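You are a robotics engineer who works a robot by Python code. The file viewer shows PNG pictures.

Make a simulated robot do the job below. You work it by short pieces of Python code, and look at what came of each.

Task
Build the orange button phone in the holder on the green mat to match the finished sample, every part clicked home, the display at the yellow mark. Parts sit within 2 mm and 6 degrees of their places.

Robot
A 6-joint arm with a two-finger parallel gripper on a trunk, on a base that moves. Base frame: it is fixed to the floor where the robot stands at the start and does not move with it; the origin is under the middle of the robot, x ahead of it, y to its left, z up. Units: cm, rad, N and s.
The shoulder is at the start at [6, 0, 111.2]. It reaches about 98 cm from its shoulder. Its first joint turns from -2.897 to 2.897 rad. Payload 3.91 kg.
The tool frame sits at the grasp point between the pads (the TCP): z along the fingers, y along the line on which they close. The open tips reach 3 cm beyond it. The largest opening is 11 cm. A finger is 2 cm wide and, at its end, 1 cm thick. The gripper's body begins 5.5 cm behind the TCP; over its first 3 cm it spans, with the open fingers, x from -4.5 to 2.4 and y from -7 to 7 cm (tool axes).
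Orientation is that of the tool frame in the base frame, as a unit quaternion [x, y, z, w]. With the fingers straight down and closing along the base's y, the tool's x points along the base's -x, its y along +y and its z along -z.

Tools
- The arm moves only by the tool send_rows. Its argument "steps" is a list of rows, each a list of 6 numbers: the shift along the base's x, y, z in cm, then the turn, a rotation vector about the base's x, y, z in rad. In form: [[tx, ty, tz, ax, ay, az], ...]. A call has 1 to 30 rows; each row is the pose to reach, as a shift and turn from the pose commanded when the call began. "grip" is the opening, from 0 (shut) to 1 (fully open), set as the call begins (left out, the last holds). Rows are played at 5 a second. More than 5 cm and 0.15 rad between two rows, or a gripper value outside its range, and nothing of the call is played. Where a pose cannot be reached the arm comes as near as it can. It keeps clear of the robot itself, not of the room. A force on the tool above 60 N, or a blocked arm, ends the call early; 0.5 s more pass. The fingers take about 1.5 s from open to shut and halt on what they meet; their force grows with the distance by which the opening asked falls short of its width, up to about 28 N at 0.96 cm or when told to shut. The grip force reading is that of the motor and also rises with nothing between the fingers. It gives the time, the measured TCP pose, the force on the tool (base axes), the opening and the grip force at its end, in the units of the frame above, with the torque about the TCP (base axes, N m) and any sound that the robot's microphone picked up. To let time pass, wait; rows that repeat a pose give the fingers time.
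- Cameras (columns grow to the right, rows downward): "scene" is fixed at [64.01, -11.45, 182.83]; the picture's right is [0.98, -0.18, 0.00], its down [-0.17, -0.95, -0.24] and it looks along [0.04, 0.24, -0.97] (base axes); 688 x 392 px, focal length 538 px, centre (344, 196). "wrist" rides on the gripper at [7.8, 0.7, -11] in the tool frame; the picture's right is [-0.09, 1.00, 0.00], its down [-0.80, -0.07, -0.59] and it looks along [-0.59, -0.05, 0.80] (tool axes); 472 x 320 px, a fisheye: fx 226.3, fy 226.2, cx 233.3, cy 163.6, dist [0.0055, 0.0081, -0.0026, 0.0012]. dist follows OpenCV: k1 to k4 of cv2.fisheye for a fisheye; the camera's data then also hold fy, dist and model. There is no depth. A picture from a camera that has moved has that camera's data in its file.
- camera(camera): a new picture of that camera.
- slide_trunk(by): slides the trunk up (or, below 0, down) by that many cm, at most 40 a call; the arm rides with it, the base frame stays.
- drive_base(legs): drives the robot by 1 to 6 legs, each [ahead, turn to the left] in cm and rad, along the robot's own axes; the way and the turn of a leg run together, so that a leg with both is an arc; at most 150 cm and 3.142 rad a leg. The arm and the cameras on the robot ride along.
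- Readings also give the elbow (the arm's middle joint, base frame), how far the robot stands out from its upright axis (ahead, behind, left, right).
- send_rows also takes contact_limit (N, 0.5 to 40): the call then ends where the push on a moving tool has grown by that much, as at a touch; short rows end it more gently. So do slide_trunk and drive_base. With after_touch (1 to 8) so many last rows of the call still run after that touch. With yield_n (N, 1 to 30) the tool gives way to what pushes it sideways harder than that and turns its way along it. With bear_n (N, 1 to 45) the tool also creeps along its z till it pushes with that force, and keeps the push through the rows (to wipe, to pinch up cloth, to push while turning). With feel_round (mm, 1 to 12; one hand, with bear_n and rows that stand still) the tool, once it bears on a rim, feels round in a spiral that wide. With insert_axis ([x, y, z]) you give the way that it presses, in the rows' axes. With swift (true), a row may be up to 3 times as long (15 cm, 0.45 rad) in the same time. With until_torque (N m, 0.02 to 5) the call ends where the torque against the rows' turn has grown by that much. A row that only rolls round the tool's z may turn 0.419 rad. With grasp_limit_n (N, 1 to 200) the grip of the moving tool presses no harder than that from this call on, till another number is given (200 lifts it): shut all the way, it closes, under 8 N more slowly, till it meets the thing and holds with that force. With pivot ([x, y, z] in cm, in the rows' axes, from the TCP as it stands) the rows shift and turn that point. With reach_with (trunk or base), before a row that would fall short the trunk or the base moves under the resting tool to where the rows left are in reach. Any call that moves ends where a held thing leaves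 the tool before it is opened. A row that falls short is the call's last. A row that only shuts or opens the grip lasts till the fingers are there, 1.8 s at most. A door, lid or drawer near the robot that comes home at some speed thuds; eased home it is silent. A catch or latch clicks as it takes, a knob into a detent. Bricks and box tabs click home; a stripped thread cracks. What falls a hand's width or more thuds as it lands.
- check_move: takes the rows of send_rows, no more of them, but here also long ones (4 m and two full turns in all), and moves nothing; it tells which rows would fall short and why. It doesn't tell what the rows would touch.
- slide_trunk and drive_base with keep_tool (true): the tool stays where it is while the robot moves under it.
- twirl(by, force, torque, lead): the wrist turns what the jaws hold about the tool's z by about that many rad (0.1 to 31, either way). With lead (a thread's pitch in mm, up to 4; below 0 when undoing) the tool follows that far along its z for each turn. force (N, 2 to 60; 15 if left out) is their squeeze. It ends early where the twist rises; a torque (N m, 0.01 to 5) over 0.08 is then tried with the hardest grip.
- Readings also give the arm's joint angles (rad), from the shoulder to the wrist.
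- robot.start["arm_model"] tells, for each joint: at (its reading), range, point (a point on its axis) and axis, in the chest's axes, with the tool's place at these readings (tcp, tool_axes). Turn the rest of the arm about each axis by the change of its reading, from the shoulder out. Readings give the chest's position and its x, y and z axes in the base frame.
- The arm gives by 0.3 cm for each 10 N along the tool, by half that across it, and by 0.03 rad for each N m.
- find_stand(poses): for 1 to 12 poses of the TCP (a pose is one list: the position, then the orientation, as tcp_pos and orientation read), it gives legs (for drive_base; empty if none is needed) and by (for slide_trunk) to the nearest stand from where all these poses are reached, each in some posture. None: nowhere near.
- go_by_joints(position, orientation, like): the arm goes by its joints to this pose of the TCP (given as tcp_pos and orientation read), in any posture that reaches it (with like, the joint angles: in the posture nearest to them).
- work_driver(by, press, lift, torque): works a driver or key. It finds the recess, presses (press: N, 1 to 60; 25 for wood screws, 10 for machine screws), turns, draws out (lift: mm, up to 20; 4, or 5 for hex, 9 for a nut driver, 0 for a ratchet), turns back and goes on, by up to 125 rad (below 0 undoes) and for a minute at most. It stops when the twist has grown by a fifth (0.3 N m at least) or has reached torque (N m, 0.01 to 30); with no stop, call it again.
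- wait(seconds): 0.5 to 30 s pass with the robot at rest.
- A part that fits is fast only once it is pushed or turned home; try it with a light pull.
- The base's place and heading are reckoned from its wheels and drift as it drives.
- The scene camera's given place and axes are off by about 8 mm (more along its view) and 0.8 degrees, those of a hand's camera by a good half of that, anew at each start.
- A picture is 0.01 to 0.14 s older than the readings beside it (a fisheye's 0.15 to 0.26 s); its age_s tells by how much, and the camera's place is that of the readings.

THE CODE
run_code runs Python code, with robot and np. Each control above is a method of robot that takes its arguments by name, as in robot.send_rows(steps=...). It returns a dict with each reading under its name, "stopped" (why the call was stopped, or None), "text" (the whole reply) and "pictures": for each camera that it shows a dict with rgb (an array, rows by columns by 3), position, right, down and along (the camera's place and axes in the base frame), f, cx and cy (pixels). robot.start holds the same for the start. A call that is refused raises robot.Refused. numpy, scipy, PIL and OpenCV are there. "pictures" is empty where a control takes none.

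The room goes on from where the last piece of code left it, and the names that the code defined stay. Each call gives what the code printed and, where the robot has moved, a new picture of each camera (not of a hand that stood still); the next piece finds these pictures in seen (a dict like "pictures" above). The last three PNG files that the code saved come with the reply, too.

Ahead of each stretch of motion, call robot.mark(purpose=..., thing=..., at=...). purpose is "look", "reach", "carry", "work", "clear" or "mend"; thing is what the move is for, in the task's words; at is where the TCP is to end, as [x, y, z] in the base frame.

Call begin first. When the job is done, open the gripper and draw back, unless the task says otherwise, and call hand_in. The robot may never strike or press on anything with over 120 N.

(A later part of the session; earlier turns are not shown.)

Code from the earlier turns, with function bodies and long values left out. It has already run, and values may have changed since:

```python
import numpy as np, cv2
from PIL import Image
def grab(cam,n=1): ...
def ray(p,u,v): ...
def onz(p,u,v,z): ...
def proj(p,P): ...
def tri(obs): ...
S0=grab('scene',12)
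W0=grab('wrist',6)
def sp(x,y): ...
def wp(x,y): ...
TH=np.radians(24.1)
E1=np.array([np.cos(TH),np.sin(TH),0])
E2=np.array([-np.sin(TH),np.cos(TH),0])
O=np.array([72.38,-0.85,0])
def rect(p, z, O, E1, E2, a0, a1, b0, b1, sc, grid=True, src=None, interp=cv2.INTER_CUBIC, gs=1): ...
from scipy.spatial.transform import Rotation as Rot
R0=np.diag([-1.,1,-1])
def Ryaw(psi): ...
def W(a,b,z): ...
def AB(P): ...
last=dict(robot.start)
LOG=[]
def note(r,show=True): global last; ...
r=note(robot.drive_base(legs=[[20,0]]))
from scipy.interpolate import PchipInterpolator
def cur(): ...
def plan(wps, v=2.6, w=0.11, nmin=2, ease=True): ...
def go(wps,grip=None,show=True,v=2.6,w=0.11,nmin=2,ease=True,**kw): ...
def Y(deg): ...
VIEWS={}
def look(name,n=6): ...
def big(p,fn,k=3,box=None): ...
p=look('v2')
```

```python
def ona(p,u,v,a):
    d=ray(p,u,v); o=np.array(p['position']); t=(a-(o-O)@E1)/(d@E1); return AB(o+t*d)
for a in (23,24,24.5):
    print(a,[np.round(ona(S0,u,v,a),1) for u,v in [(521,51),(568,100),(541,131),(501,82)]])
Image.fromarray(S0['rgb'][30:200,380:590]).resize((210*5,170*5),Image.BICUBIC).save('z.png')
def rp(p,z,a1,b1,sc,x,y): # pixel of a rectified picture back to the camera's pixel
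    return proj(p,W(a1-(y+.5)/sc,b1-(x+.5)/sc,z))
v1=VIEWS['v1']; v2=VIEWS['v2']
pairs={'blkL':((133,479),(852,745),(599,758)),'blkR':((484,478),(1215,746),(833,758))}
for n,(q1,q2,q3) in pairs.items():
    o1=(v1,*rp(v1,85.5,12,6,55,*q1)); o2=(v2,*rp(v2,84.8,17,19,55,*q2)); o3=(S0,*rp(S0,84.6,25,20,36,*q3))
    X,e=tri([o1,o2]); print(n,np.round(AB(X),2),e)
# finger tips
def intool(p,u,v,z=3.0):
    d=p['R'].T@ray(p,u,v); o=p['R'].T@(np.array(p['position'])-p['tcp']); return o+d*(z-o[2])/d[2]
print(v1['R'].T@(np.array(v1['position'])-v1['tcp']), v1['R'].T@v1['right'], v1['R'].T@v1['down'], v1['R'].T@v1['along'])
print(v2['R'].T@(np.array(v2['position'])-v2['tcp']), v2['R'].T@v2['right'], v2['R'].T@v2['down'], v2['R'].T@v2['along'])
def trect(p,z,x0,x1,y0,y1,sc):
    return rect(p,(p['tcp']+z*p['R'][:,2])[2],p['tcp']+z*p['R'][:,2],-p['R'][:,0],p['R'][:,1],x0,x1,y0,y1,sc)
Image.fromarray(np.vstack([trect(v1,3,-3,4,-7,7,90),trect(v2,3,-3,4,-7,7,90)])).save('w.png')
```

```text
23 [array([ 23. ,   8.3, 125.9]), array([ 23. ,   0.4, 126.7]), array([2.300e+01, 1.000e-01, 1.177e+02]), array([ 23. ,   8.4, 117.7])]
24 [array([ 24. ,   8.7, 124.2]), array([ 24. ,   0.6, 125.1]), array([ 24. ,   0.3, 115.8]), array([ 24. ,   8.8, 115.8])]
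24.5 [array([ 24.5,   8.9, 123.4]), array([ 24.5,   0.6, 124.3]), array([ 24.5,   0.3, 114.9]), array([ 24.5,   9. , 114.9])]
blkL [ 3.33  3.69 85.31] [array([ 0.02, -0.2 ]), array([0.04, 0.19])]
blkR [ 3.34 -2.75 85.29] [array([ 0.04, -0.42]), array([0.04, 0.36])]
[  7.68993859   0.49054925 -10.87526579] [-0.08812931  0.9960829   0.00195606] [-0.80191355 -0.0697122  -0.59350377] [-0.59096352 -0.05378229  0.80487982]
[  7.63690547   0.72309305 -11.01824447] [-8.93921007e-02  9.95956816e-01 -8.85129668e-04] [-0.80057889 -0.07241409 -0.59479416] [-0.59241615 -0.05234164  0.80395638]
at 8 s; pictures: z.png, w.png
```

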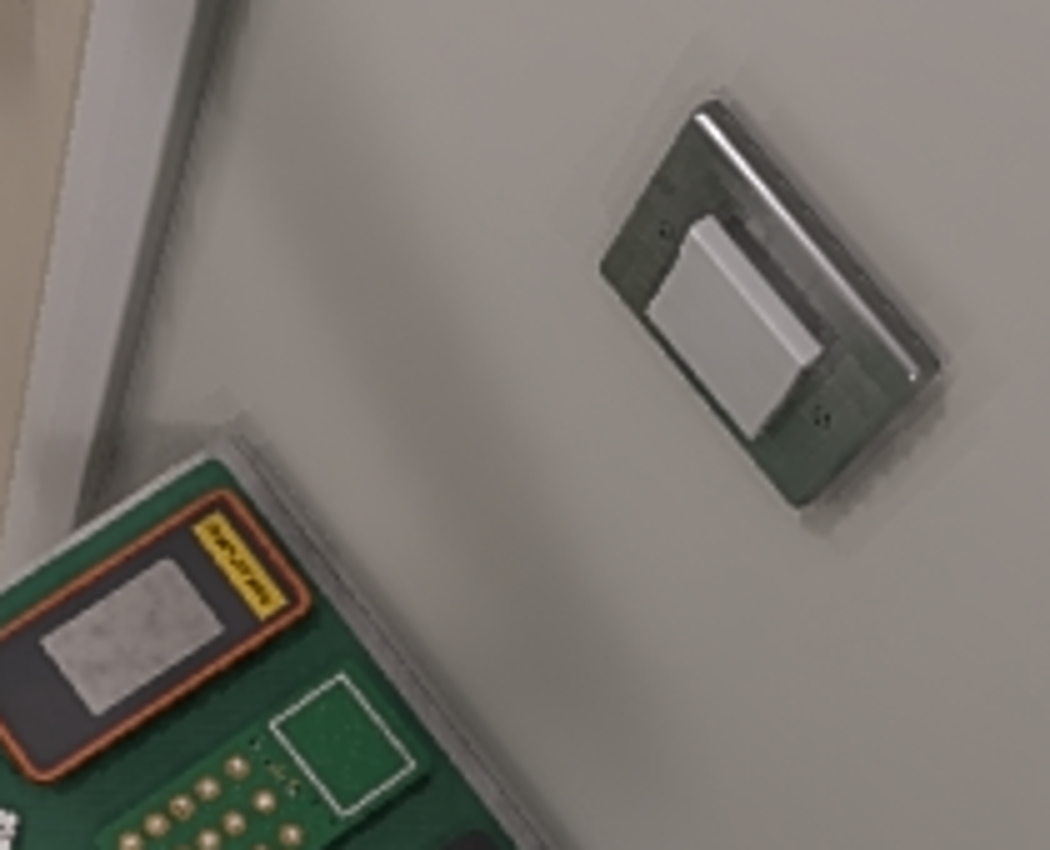

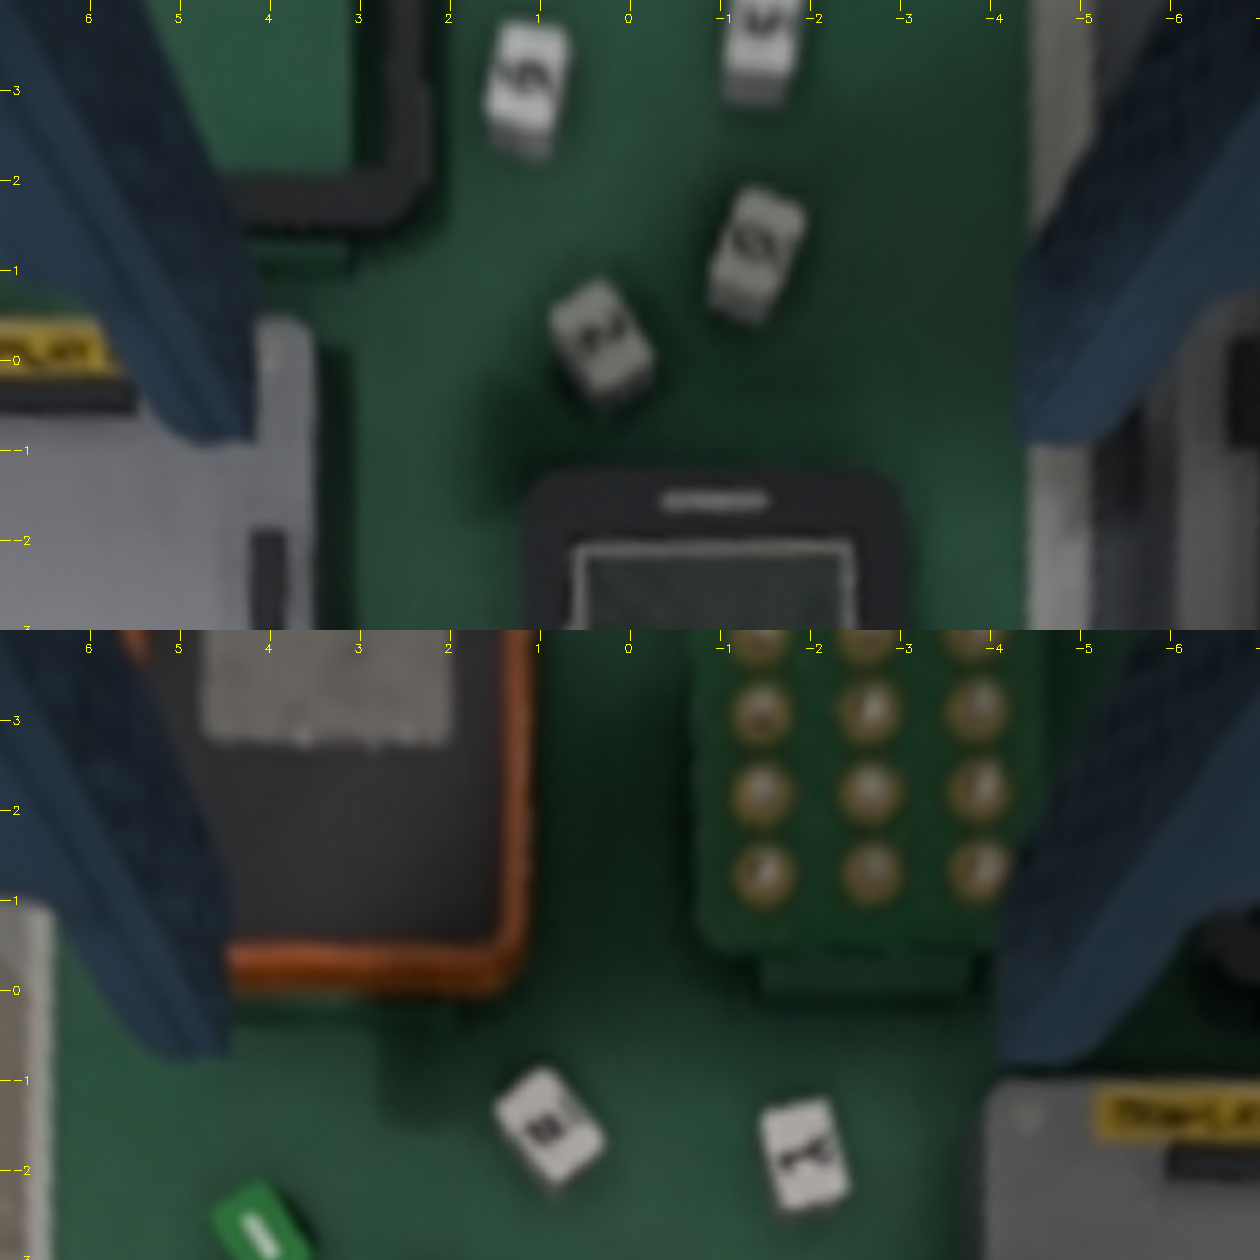

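```python
AM=robot.start['arm_model']
def fk(r):
    q=np.array(r['joint angles']); p=np.array(AM['tcp'],float); R=np.array(AM['tool_axes'],float).T
    for i in range(6,-1,-1):
        ax=np.array(AM['axis'][i]); 
        if np.linalg.norm(ax)<1e-6: continue
        Q=Rot.from_rotvec(ax/np.linalg.norm(ax)*(q[i]-AM['at'][i])).as_matrix(); c=np.array(AM['point'][i])
        p=c+Q@(p-c); R=Q@R
    C=np.array(r['chest axes']).T
    return np.array(r['chest position'])+C@p, C@R
for r in [robot.start]+LOG:
    p,R=fk(r); print(np.round(AB(r['tcp_pos']),3),np.round(AB(p),3),np.round(np.degrees(Rot.from_matrix(R@Y(0).T).as_rotvec()),2),r['chest position'],r['joint angles'],r['elbow'])
for n in ('v1','v2'): print(AB(VIEWS[n]['position']))
S1=grab('scene',4)
Image.fromarray(S1['rgb'][90:250,300:480]).resize((180*6,160*6),Image.BICUBIC).save('z.png')
Image.fromarray(rect(S1,113.4,O,E1,E2,-6,20,-4,22,35)).save('w.png')
```

```text
[-42.319 -12.149 108.12 ] [-42.171 -12.219 108.172] [-2.00e-02 -2.00e-02 -2.41e+01] [0.1, -0.0, 111.24] [0.728, 0.234, 0.0, 2.026, 0.0, 0.881, -0.728] [15.9, -8.42, 149.14]
[-24.456 -20.337 108.01 ] [-24.436 -20.314 108.113] [-1.000e-02 -7.000e-02 -2.421e+01] [19.65, -0.07, 111.15] [0.728, 0.234, 0.0, 2.026, 0.0, 0.881, -0.728] [35.43, -8.63, 149.24]
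[ 4.037 -7.995 93.16 ] [ 4.096 -7.956 93.132] [-0.08 -0.02 -0.01] [19.81, 0.01, 111.18] [0.117, 0.672, 0.0, 1.794, -0.002, 0.675, -0.538] [53.58, -3.4, 140.2]
[ 6.183  9.854 92.88 ] [ 6.313 10.015 92.939] [-0.15 -0.06  0.02] [19.82, 0.01, 111.18] [-0.225, 0.6, 0.0, 1.951, -0.005, 0.59, -0.194] [51.14, 5.74, 142.0]
[ -3.67428126  -7.50374955 104.02      ]
[ -1.44987252  10.59560143 103.9       ]
at 8 s; pictures: z.png, w.png
```

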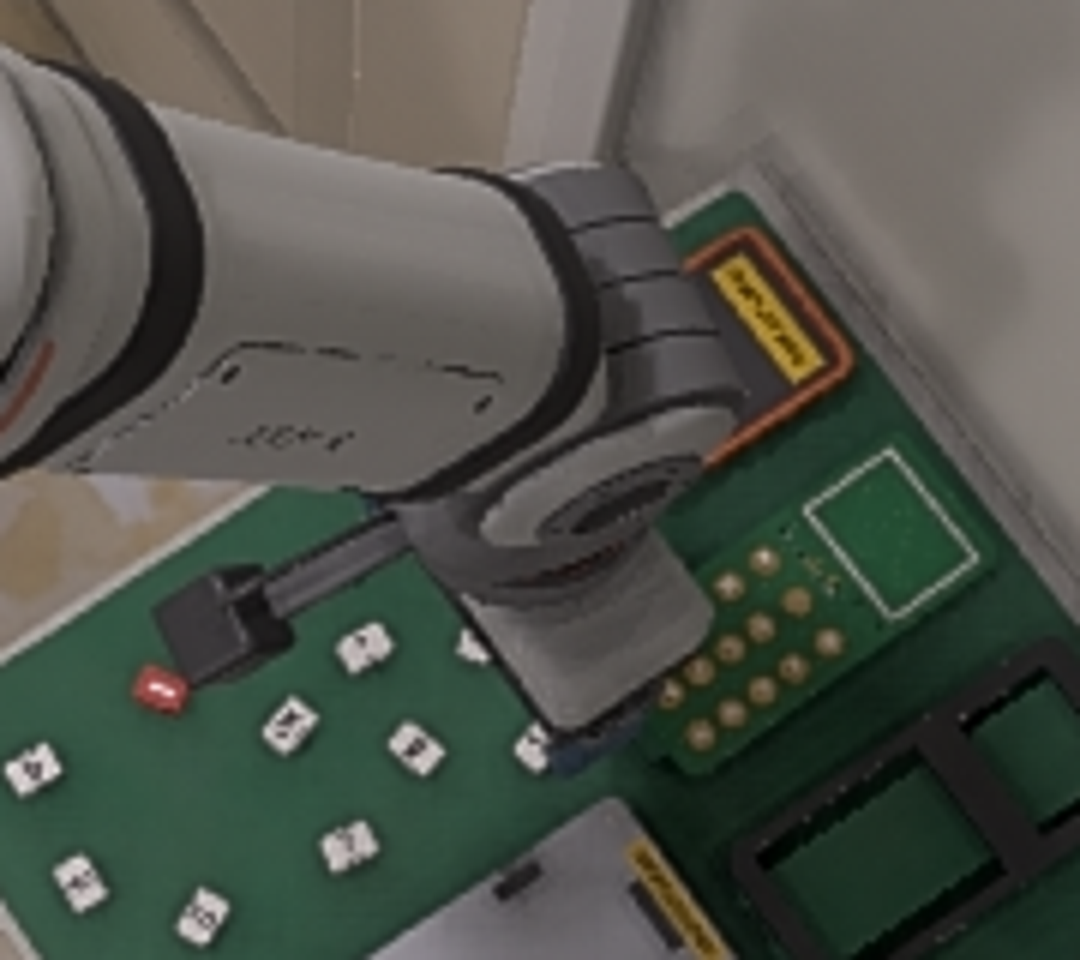

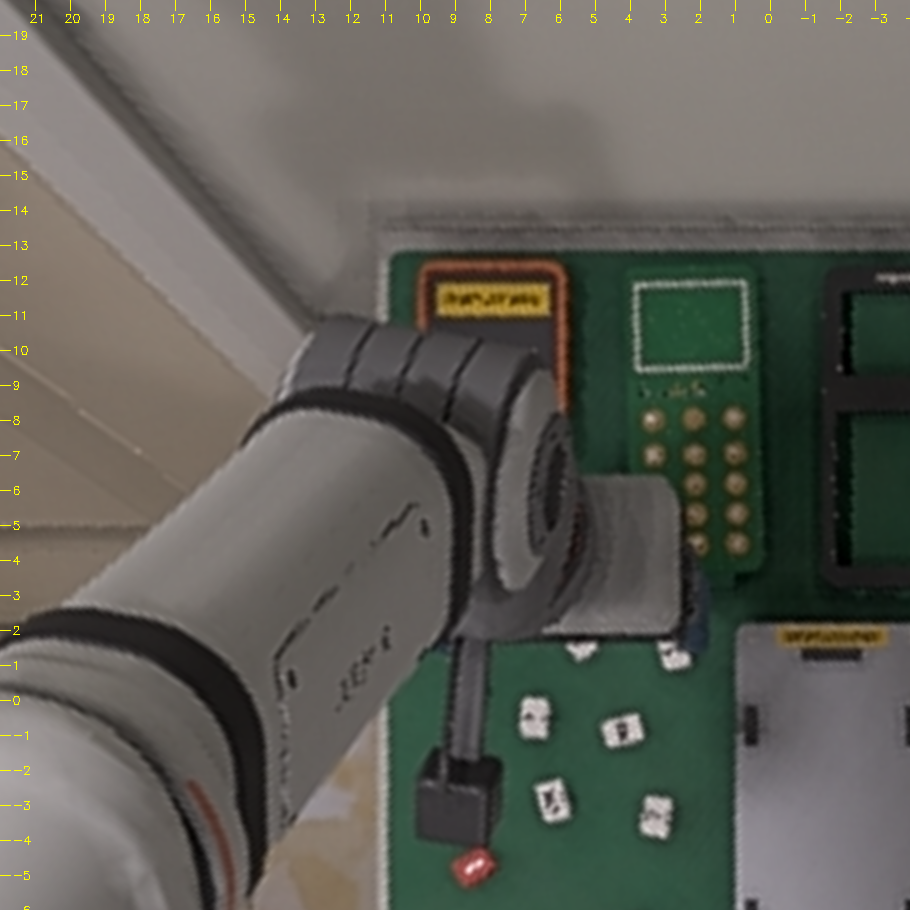

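```python
CMD=[W(6.1,10.0,92.9),Y(0)]   # running record of the commanded pose
def plan(wps,v=2.6,w=0.11,nmin=2,ease=True):
    p0,Rc=CMD
    X=[np.zeros(6)]
    for p,R in wps:
        X.append(np.r_[np.asarray(p,float)-p0,Rot.from_matrix(R@Rc.T).as_rotvec()])
    X=np.array(X)
    seg=np.maximum(np.linalg.norm(np.diff(X[:,:3],axis=0),axis=1)/v,np.linalg.norm(np.diff(X[:,3:],axis=0),axis=1)/w)+1e-6
    T=np.r_[0,np.cumsum(seg)]
    f=PchipInterpolator(T,X) if len(X)>2 else (lambda t: np.outer(t/T[-1],X[1]))
    n=max(nmin,int(np.ceil(T[-1]*1.1)))
    while True:
        u=np.arange(1,n+1)/n
        s_=0.55*u+0.45*(3*u**2-2*u**3) if ease else u
        rows=f(s_*T[-1]); d=np.diff(np.vstack([np.zeros(6),rows]),axis=0)
        if np.linalg.norm(d[:,:3],axis=1).max()<4.8 and np.linalg.norm(d[:,3:],axis=1).max()<0.145: break
        n+=1
    return rows
def send(rows,grip=None,show=True,**kw):
    rows=np.asarray(rows,float)
    if grip is not None: kw['grip']=float(grip)
    r=note(robot.send_rows(steps=rows.tolist(),**kw),show)
    CMD[0]=CMD[0]+rows[-1,:3]; CMD[1]=Rot.from_rotvec(rows[-1,3:]).as_matrix()@CMD[1]
    if r['stopped'] or 'bear_n' in kw or 'yield_n' in kw:
        CMD[0]=fk(r)[0]
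    LOG[-1]['cmd']=(CMD[0].copy(),CMD[1].copy())
    if show: 
        p,R=fk(r); print('   cmd',np.round(AB(CMD[0]),2),'fk',np.round(AB(p),2),np.round(np.degrees(Rot.from_matrix(R@Y(0).T).as_rotvec()),2))
    return r
def go(wps,grip=None,show=True,v=2.6,w=0.11,nmin=2,ease=True,**kw):
    rows=plan(wps,v,w,nmin,ease)
    assert len(rows)<=30,len(rows)
    return send(rows,grip,show,**kw)
def look(name,n=6):
    p=grab('wrist',n); p['tcp'],p['R']=cur(); p['opening']=last['opening']; p['fk']=fk(last); p['cmd']=(CMD[0].copy(),CMD[1].copy()); VIEWS[name]=p; return p
VIEWS['v1']['fk']=fk(LOG[1]); VIEWS['v2']['fk']=fk(LOG[2])
robot.mark(purpose='reach',thing='orange back shell',at=W(15.6,14.2,91).tolist())
go([(W(15.6,14.2,91),Y(0))],grip=0.67)
p=look('v3'); big(p,'w.png')
Image.fromarray(rect(p,85.5,O,E1,E2,6,24,0,19,60)).save('z.png')
print(AB(p['position']))
```

```text
t 9.1 ab [15.66 14.21 91.02] rot [-0.11 -0.02  0.03] F [0.1, 0.0, 0.3] M [-0.04, -0.01, 0.0] open 7.39 gf 0.1 stopped None
   > joints allow a turn about the tool's z of: [2.967, -2.793]
   cmd [15.6 14.2 91. ] fk [15.65 14.14 91.1 ] [-0.12 -0.01 -0.09]
[  7.82107644  14.74135894 101.95      ]
at 9 s; pictures: scene, wrist, w.png, z.png
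```

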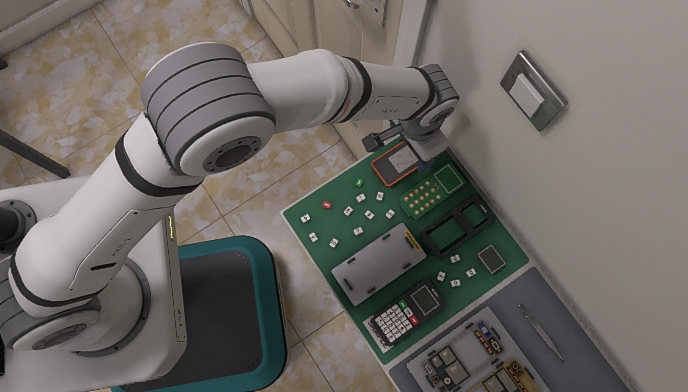

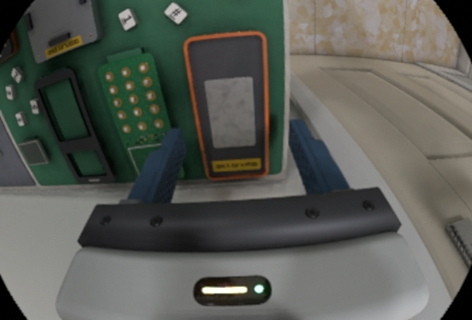

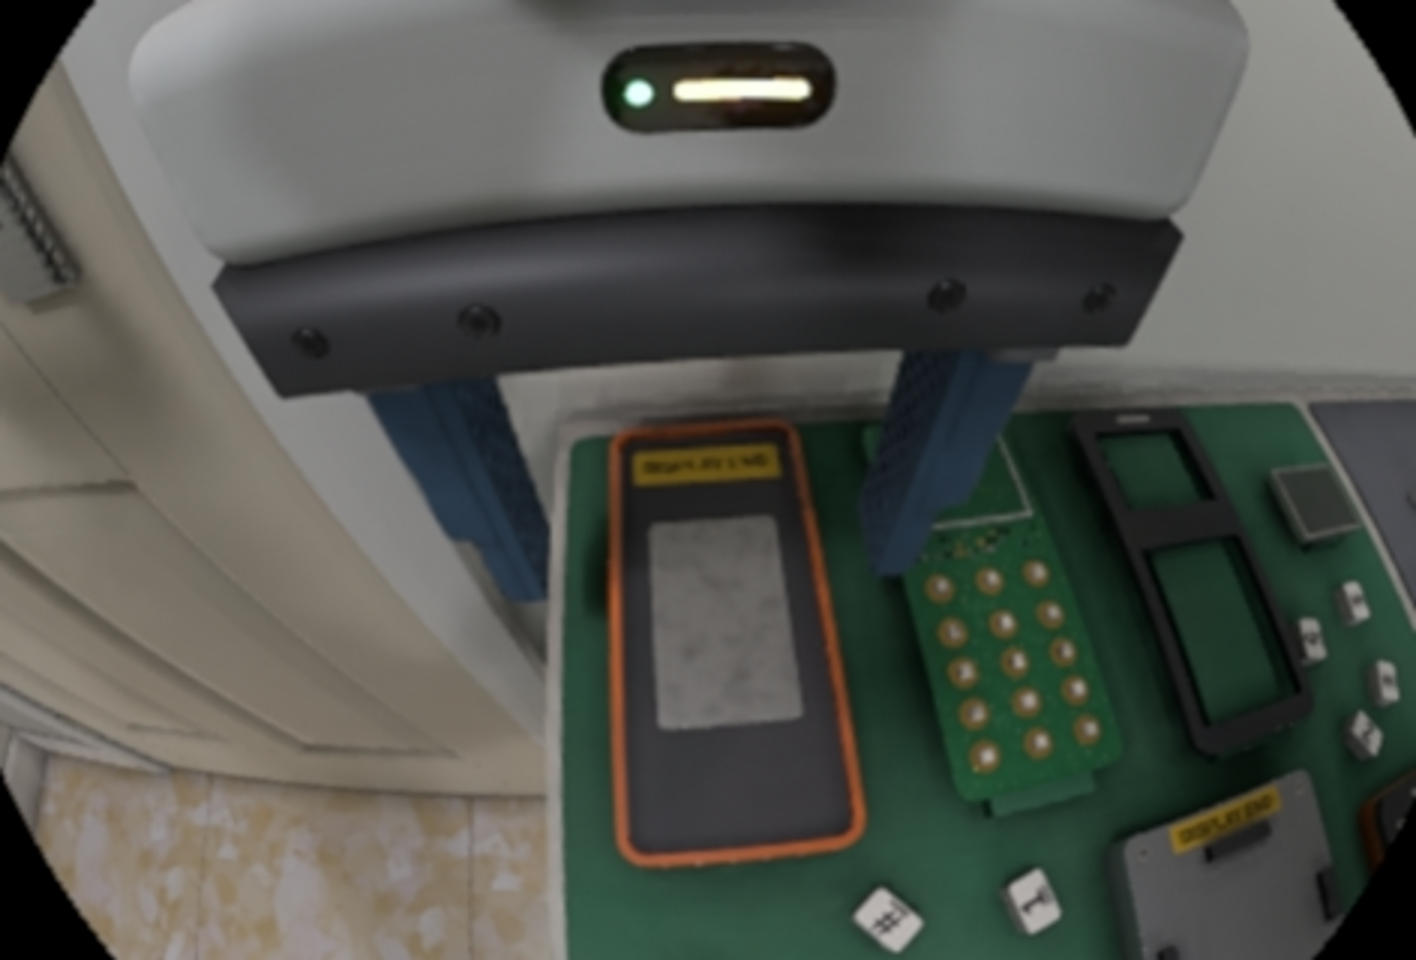

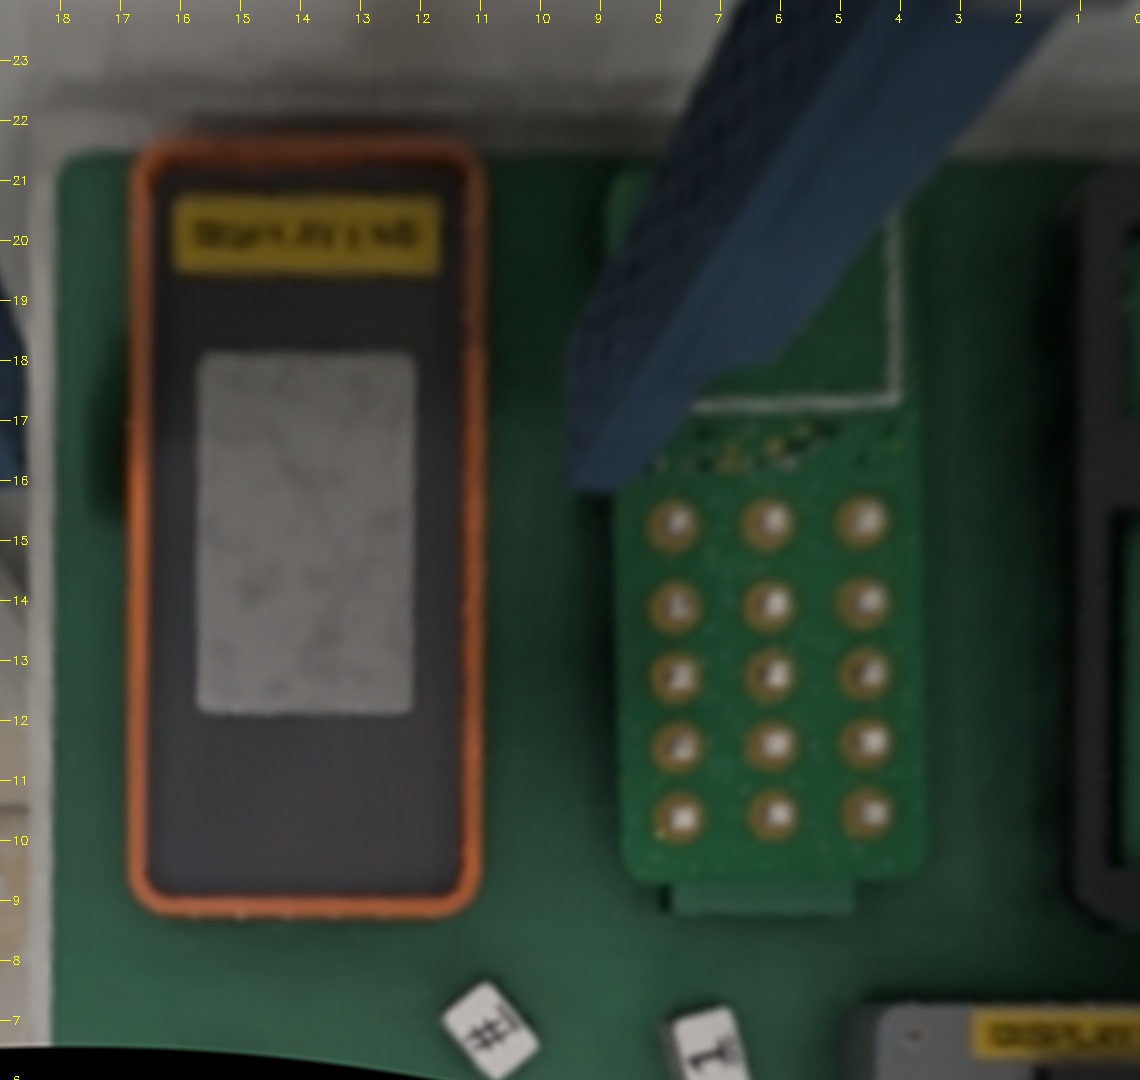

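```python
W0['tcp']=np.array(robot.start['tcp_pos']); W0['R']=R0.copy(); W0['opening']=10.98; W0['fk']=fk(robot.start)
v3=VIEWS['v3']
# nominal camera in the tool frame (mean of the views, against the joint model)
ts=[];Rs=[]
for p in (W0,v1,v2,v3):
    P,R=p['fk']; ts.append(R.T@(np.array(p['position'])-P)); Rs.append(R.T@np.array([p['right'],p['down'],p['along']]).T)
    print(np.round(ts[-1],3),np.round(np.degrees(Rot.from_matrix(Rs[-1]@Rs[0].T).as_rotvec()),3))
HE0=(np.mean(ts,0),Rot.from_matrix(Rs).mean().as_matrix())
def camat(p,P,R,HE):
    q=dict(p); q['position']=P+R@HE[0]; M=R@HE[1]; q['right'],q['down'],q['along']=M.T; return q
def toolview(p,HE,z,x0,x1,y0,y1,sc,gs=1,grid=True):
    # picture up = -x(tool), left = +y(tool); labels: a=-x, b=y
    q=camat(p,np.zeros(3),R0,HE)
    return rect(q,-z,np.zeros(3),np.array([1.,0,0]),np.array([0,1.,0]),x0,x1,y0,y1,sc,gs=gs,grid=grid)
def gam(im,g=0.6): return (255*(im/255.)**g).astype(np.uint8)
Image.fromarray(np.vstack([gam(toolview(p,HE0,3,-1.6,1.6,-7.2,7.2,100,gs=0.5)) for p in (W0,v1,v2,v3)])).save('w.png')
```

```text
[  7.911   0.55  -10.901] [ 0.  0. -0.]
[  7.773   0.436 -10.887] [ 0.111 -0.142 -0.012]
[  7.763   0.553 -10.962] [-0.036 -0.107  0.09 ]
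[  7.837   0.569 -10.847] [ 0.037 -0.141 -0.061]
at 9 s; pictures: w.png
```

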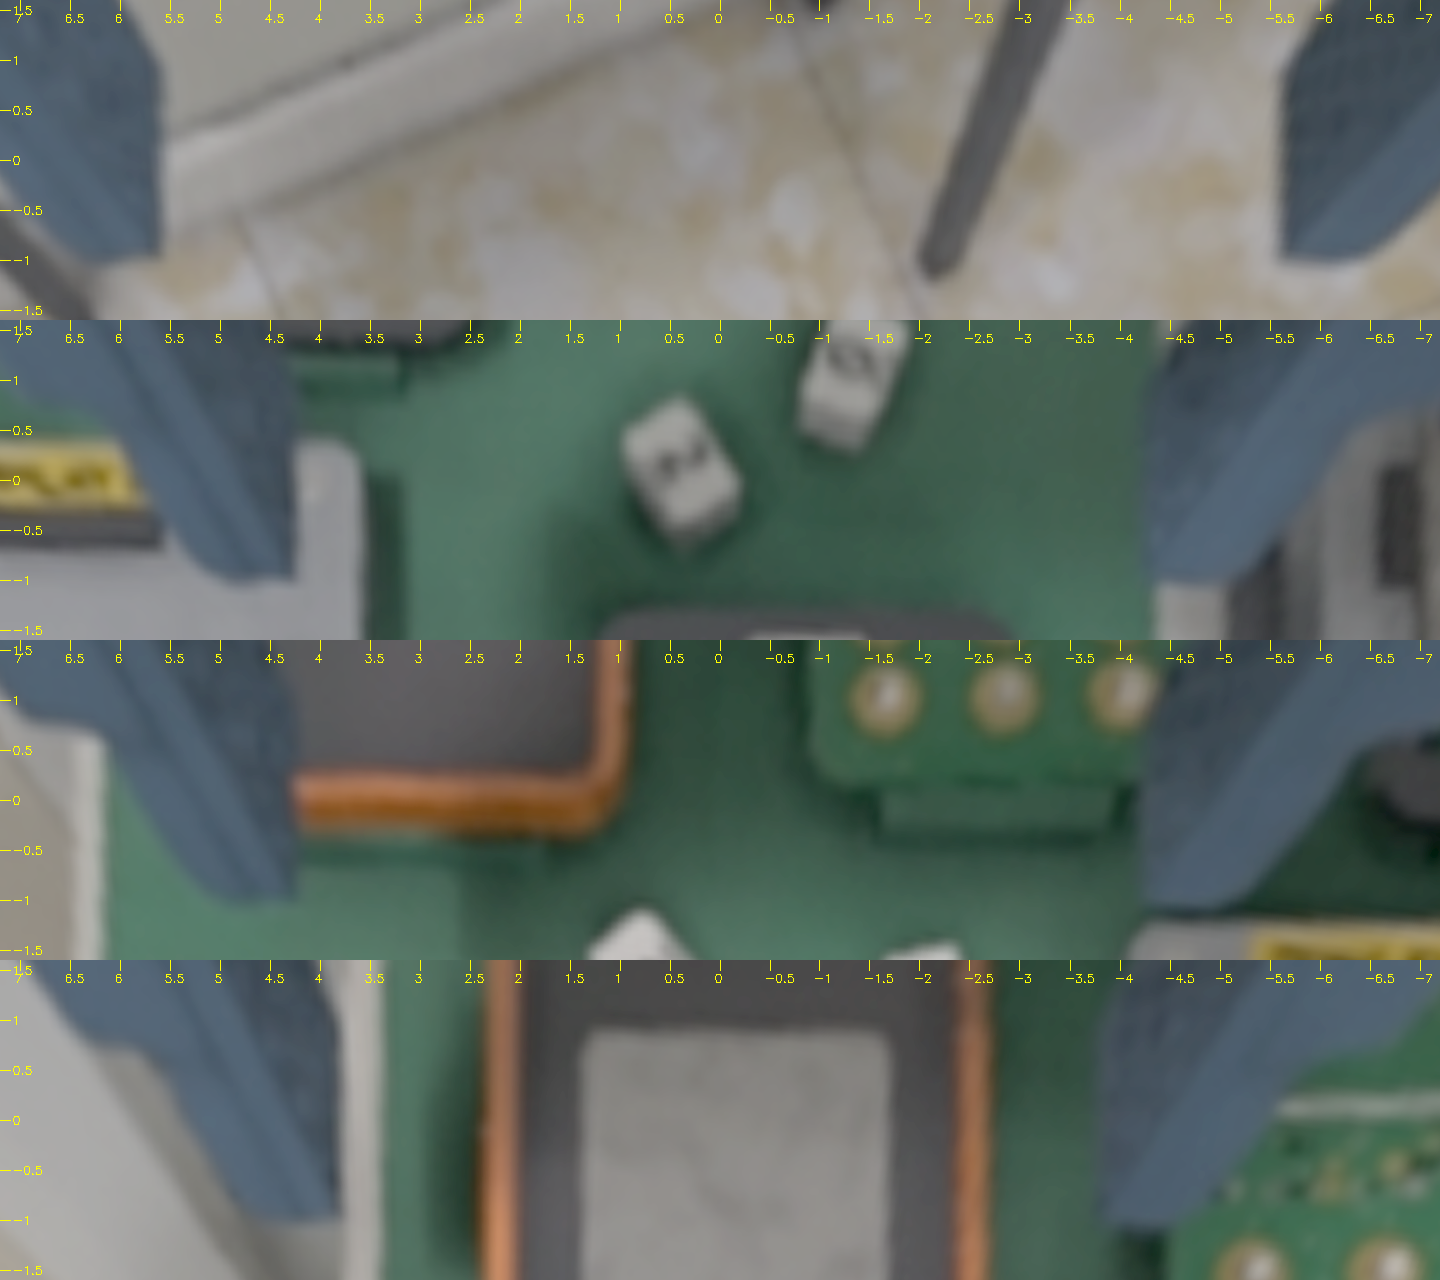

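```python
from scipy.optimize import least_squares
from scipy.ndimage import gaussian_filter
def gray(p):
    if 'g' not in p: p['g']=np.ascontiguousarray(p['rgbf'].mean(2).astype(np.float32))
    return p['g']
def patch(p,X,h,sc=30):
    return rect(p,X[2],O,E1,E2,X[0]-h,X[0]+h,X[1]-h,X[1]+h,sc,grid=False,src=gray(p))
def match(pr,p,X,h=0.8,srch=0.9,sc=30,blur=2.0):
    T=gaussian_filter(patch(pr,X,h,sc),blur); I=gaussian_filter(patch(p,X,h+srch,sc),blur)
    C=cv2.matchTemplate(I,T,cv2.TM_CCOEFF_NORMED); j,i=np.unravel_index(C.argmax(),C.shape)
    if j in (0,C.shape[0]-1) or i in (0,C.shape[1]-1): return None
    di=0.5*(C[j,i-1]-C[j,i+1])/(C[j,i-1]-2*C[j,i]+C[j,i+1]); dj=0.5*(C[j-1,i]-C[j+1,i])/(C[j-1,i]-2*C[j,i]+C[j+1,i])
    a=X[0]+(h+srch)-(j+dj+T.shape[0]/2)/sc; b=X[1]+(h+srch)-(i+di+T.shape[1]/2)/sc
    return proj(p,W(a,b,X[2])),C.max()
VIEWS['S']=S0
# name: (reference view, a,b,z, half, other views)
LM={'k#':('v2',6.88,10.8,84.8,0.9,['v1','v3','S']),'k1':('v2',6.45,6.92,84.8,0.9,['v1','v3','S']),'k8':('v2',3.17,8.98,84.8,0.9,['v1','S']),
'k*':('v2',3.72,12.52,84.8,0.9,['v1','S']),'kOK':('v2',0.38,11.77,84.8,0.9,['v1','S']),'k7':('v2',-0.25,7.67,84.8,0.9,['v1','S']),
'kG':('v2',5.18,15.15,84.8,0.9,['v1','S']),
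'k2':('v1',7.35,-7.72,84.8,0.9,['v2','S']),'k0':('v1',8.88,-10.13,84.8,0.9,['v2','S']),'k9':('v1',11.45,-6.6,84.8,0.9,['S']),'k5':('v1',12.25,-10.25,84.8,0.9,['v2','S']),
'blkL':('v2',3.33,3.69,85.3,1.0,['v1','S']),'blkR':('v1',3.34,-2.75,85.3,1.0,['v2','S']),'lab':('v2',7.0,2.0,84.8,0.7,['v1','v3','S']),'lab2':('v2',7.0,-1.6,84.8,0.7,['v3','S']),
'bat1':('v3',12.1,15.7,85.5,0.6,['v2','v1','S']),'bat2':('v3',12.1,12.15,85.5,0.6,['v2','v1','S']),'bat3':('v3',18.1,15.7,85.5,0.6,['S']),'bat4':('v3',18.1,12.15,85.5,0.6,['S']),
'sh1':('v3',9.1,11.35,85.5,0.6,['v2','S']),'sh2':('v3',9.1,16.5,85.5,0.6,['S']),'sh3':('v3',21.3,16.5,85.5,0.6,['S']),'sh4':('v3',21.3,11.35,85.5,0.6,['S']),
'd1':('v2',11.3,6.8,84.8,1.1,['v3','v1','S']),'d2':('v2',15.1,6.8,84.8,1.2,['v3','S']),'d3':('v2',15.1,5.2,84.8,1.2,['v3','S']),
'sOK':('v1',-1.25,-9.45,85.5,1.3,['v2','S']),'sd1':('v1',3.85,-7.42,85.5,0.6,['v2','S']),'sd2':('v1',3.85,-11.38,85.5,0.6,['v2','S']),'sd3':('v1',0.9,-7.45,85.5,0.6,['v2','S']),'sd4':('v1',0.9,-11.42,85.5,0.6,['v2','S'])}
OBS=[]
for n,(rv,a,b,z,h,others) in LM.items():
    X=np.array([a,b,z]); ob=[(rv,proj(VIEWS[rv],W(*X)))]; msg=''
    for o in others:
        m=match(VIEWS[rv],VIEWS[o],X,h,srch=1.2 if o=='S' else 0.9)
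        if m is not None and m[1]>0.7: ob.append((o,m[0])); msg+=' %s %.2f'%(o,m[1])
    wo=[(VIEWS[v],*uv) for v,uv in ob if v!='S']
    if len(ob)>1: OBS+= [(n,v,uv) for v,uv in ob]
    print(n,msg, (np.round(AB(tri(wo)[0]),2),np.round(tri(wo)[1],1).tolist()) if len(wo)>1 else '')
```

```text
k#  v1 0.98 v3 0.98 S 0.97 (array([ 6.84, 10.71, 84.82]), [[-1.0, -0.3], [0.6, -0.3], [0.6, 1.0]])
k1  v1 0.98 v3 0.99 S 0.98 (array([ 6.41,  6.84, 84.8 ]), [[-0.9, -0.2], [0.6, -0.4], [0.6, 0.9]])
k8  v1 0.99 S 0.98 (array([ 3.24,  8.96, 84.61]), [[0.0, 0.2], [0.0, -0.2]])
k*  v1 0.98 S 0.99 (array([ 3.81, 12.54, 84.57]), [[0.0, 0.3], [0.0, -0.3]])
kOK  v1 0.97 S 0.96 (array([ 0.43, 11.78, 84.56]), [[0.0, 0.3], [0.0, -0.2]])
k7  v1 0.98 S 0.98 (array([-0.2 ,  7.64, 84.6 ]), [[0.0, 0.5], [0.1, -0.4]])
kG  v1 0.94 S 0.98 (array([ 5.27, 15.21, 84.57]), [[0.0, 0.1], [0.0, -0.1]])
k2  v2 0.96 S 0.96 (array([ 7.38, -7.72, 84.67]), [[0.0, -0.4], [0.0, 0.3]])
k0  v2 0.97 S 0.97 (array([  8.94, -10.14,  84.65]), [[0.0, -0.3], [0.0, 0.2]])
k9  S 0.97 
k5  v2 0.97 S 0.97 (array([ 12.29, -10.26,  84.7 ]), [[0.0, -0.3], [0.0, 0.2]])
blkL  v1 0.96 S 0.94 (array([ 3.37,  3.67, 85.26]), [[0.0, 0.3], [0.0, -0.3]])
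blkR  v2 0.89 S 0.98 (array([ 3.3 , -2.73, 85.23]), [[0.1, -0.7], [0.0, 0.6]])
lab  v1 0.91 v3 0.95 S 0.94 (array([ 6.73,  2.22, 85.39]), [[-0.5, -0.0], [0.4, -0.4], [0.3, 0.5]])
lab2  v3 0.96 S 0.89 (array([ 6.68, -1.14, 85.56]), [[-0.1, 0.2], [0.2, -0.2]])
bat1  v2 0.98 v1 0.98 S 1.00 (array([12.23, 15.75, 85.36]), [[0.6, 1.1], [-1.0, -0.6], [0.5, -0.2]])
bat2  v2 0.99 v1 0.96 S 1.00 (array([12.21, 12.17, 85.37]), [[0.6, 0.9], [-0.9, -0.4], [0.5, -0.2]])
bat3  S 0.99 
bat4  S 0.99 
sh1  v2 0.87 S 0.91 (array([ 9.04, 11.49, 85.94]), [[0.6, -0.4], [-0.4, 0.3]])
sh2  S 0.96 
sh3  
sh4  
d1  v3 0.92 v1 0.92 S 0.96 (array([11.08,  6.77, 85.1 ]), [[-1.0, -0.1], [0.7, 0.8], [0.5, -0.4]])
d2  v3 0.86 S 0.93 (array([14.52,  6.92, 85.49]), [[-0.1, 0.1], [0.2, -0.2]])
d3  v3 0.89 S 0.92 (array([14.56,  5.36, 85.44]), [[-0.1, 0.1], [0.2, -0.2]])
sOK  v2 0.98 S 0.98 (array([-1.26, -9.47, 85.28]), [[0.0, -0.5], [0.1, 0.3]])
sd1  v2 0.97 S 0.97 (array([ 4.  , -7.41, 85.03]), [[0.0, -0.4], [0.0, 0.3]])
sd2  v2 0.96 S 0.95 (array([  4.  , -11.47,  85.01]), [[0.0, -0.5], [0.0, 0.3]])
sd3  v2 0.96 S 0.97 (array([ 0.96, -7.44, 85.07]), [[0.0, -0.5], [0.1, 0.4]])
sd4  v2 0.96 S 0.97 (array([  0.98, -11.52,  84.96]), [[0.0, -0.5], [0.0, 0.4]])
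at 9 s; pictures: none, as the robot has not moved
```

```python
FT=[]
for op,ym,ymn in [(10.98,5.585,-5.59),(8.3,4.235,-4.235),(7.39,3.79,-3.79)]:
    q=camat(W0,np.zeros(3),R0,HE0)
    for ymeas,sg in((ym,1),(ymn,-1)):
        FT.append((op,sg,proj(q,np.array([-1.0,ymeas,-3]))))
def viewpose(p):
    # mean of the noisy readings of the tool pose
    P,R=p['fk']
    Rc=np.array([p['right'],p['down'],p['along']]).T@HE0[1].T
    Rm=Rot.from_matrix([R,R,Rc,p['R']]).mean().as_matrix()
    Pc=np.array(p['position'])-Rm@HE0[0]
    return (2*P+Pc+p['tcp'])/4,Rm
def bundle(OBS,X0,extra=None,verbose=True,sp_=0.06,sr_=0.06):
    names=sorted({o[0] for o in OBS}); vs=sorted({o[1] for o in OBS if o[1]!='S'})
    ni={n:i for i,n in enumerate(names)}; vi={v:i for i,v in enumerate(vs)}
    base={v:viewpose(VIEWS[v]) for v in vs}
    byv={v:([ni[o[0]] for o in OBS if o[1]==v],np.array([o[2] for o in OBS if o[1]==v])) for v in vs+['S']}
    def unpack(x):
        HE=(HE0[0]+x[0:3],Rot.from_rotvec(x[3:6]).as_matrix()@HE0[1])
        S=dict(S0); S['position']=S0['position']+x[6:9]; Q=Rot.from_rotvec(x[9:12]).as_matrix()
        for k in('right','down','along'): S[k]=Q@S0[k]
        cams={'S':S}; poses={}
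        for v,i in vi.items():
            d=x[14+6*i:20+6*i]; poses[v]=(base[v][0]+d[:3],Rot.from_rotvec(d[3:]).as_matrix()@base[v][1]); cams[v]=camat(VIEWS[v],*poses[v],HE)
        return HE,cams,poses,x[14+6*len(vs):].reshape(-1,3)
    def res(x):
        HE,cams,poses,X=unpack(x)
        r=[x[0:3]/0.3,x[3:6]/np.radians(0.4),x[6:9]/0.8,x[9:12]/np.radians(0.8),[(x[12]-0.09)/0.1,(x[13]-1)/0.07]]
        D=x[14:14+6*len(vs)].reshape(-1,6); r+=[D[:,:3].ravel()/sp_,D[:,3:].ravel()/np.radians(sr_)]
        q=camat(W0,np.zeros(3),R0,HE)
        for op,sg,uv in FT: r.append((proj(q,np.array([-x[13],sg*(op/2+x[12]),-3]))-uv)/0.5)
        for v,(idx,uv) in byv.items():
            if len(idx): r.append(((proj(cams[v],X[idx])-uv)/0.25).ravel())
        if extra: r.append(extra({n:X[i] for n,i in ni.items()},poses))
        return np.concatenate(r)
    x0=np.r_[np.zeros(12),0.09,1,np.zeros(6*len(vs)),np.array([X0[n] for n in names]).ravel()]
    s=least_squares(res,x0,loss='soft_l1',f_scale=1.5,x_scale='jac')
    HE,cams,poses,X=unpack(s.x)
    if verbose:
        sd=np.sqrt(np.diag(np.linalg.inv(s.jac.T@s.jac)))
        print('cost',s.cost,'HE',np.round(s.x[:3],3),np.round(np.degrees(s.x[3:6]),2),'sd',np.round(sd[:3],2),np.round(np.degrees(sd[3:6]),2),'S',np.round(s.x[6:9],2),np.round(np.degrees(s.x[9:12]),2),s.x[12:14])
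        for v,i in vi.items():
            idx,uv=byv[v]
            print(v,np.round(AB(poses[v][0]),2),'d',np.round(s.x[14+6*i:17+6*i],2),np.round(np.degrees(s.x[17+6*i:20+6*i]),2),'rms',np.round(np.sqrt(((proj(cams[v],X[idx])-uv)**2).mean()),2))
    return HE,cams,poses,{n:X[i] for n,i in ni.items()}
X0={n:W(*v[1:4]) for n,v in LM.items()}
HE,CAMS,POSES,PTS=bundle(OBS,X0)
for n,X in PTS.items(): print(n,np.round(AB(X),2))
```

```text
cost 12.025744446774576 HE [ 0.022  0.012 -0.007] [ 0.05 -0.06 -0.02] sd [0.12 0.06 0.17] [0.2  0.29 0.14] S [ 0.08  0.35 -0.73] [-0.04  0.42 -0.05] [0.09686548 1.00052409]
v1 [ 4.06 -7.99 93.13] d [-0.03 -0.01 -0.01] [0.01 0.01 0.01] rms 0.08
v2 [ 6.32  9.94 92.95] d [ 0.04 -0.03  0.01] [-0.01 -0.02  0.01] rms 0.09
v3 [15.66 14.21 91.07] d [-0.01  0.04  0.01] [-0.    0.   -0.01] rms 0.08
bat1 [12.13 15.73 85.43]
bat2 [12.13 12.16 85.42]
bat3 [18.1  15.72 85.54]
bat4 [18.1  12.18 85.55]
blkL [ 3.23  3.65 85.46]
blkR [ 3.18 -2.69 85.41]
d1 [11.    6.77 85.17]
d2 [14.67  6.78 85.22]
d3 [14.7   5.21 85.2 ]
k# [ 6.76 10.7  84.87]
k* [ 3.65 12.4  84.83]
k0 [  8.78 -10.04  84.83]
k1 [ 6.34  6.84 84.86]
k2 [ 7.24 -7.63 84.84]
k5 [ 12.12 -10.16  84.87]
k7 [-0.3   7.56 84.83]
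k8 [ 3.09  8.87 84.85]
k9 [11.32 -6.52 84.87]
kG [ 5.08 15.02 84.84]
kOK [ 0.32 11.65 84.81]
lab [ 6.67  2.22 85.44]
lab2 [ 6.67 -1.23 85.51]
sOK [-1.33 -9.38 85.46]
sd1 [ 3.89 -7.34 85.2 ]
sd2 [  3.91 -11.38  85.16]
sd3 [ 0.87 -7.37 85.24]
sd4 [  0.9  -11.41  85.14]
sh1 [ 9.09 11.42 85.71]
sh2 [ 9.1  16.51 85.66]
at 9 s; pictures: none, as the robot has not moved
```

```python
def crop(p,box,k=10,g=0.65):
    im=p['rgb'][box[1]:box[3],box[0]:box[2]][::-1,::-1]
    return gam(np.array(Image.fromarray(im).resize((im.shape[1]*k,im.shape[0]*k),Image.BICUBIC)),g)
Image.fromarray(crop(v2,(0,0,180,215),6)).save('z.png')
Image.fromarray(crop(v1,(270,0,472,215),6)).save('w.png')
Image.fromarray(crop(v3,(0,0,200,200),6)).save('z0.png')
```

```text
at 9 s; pictures: z.png, w.png, z0.png
```

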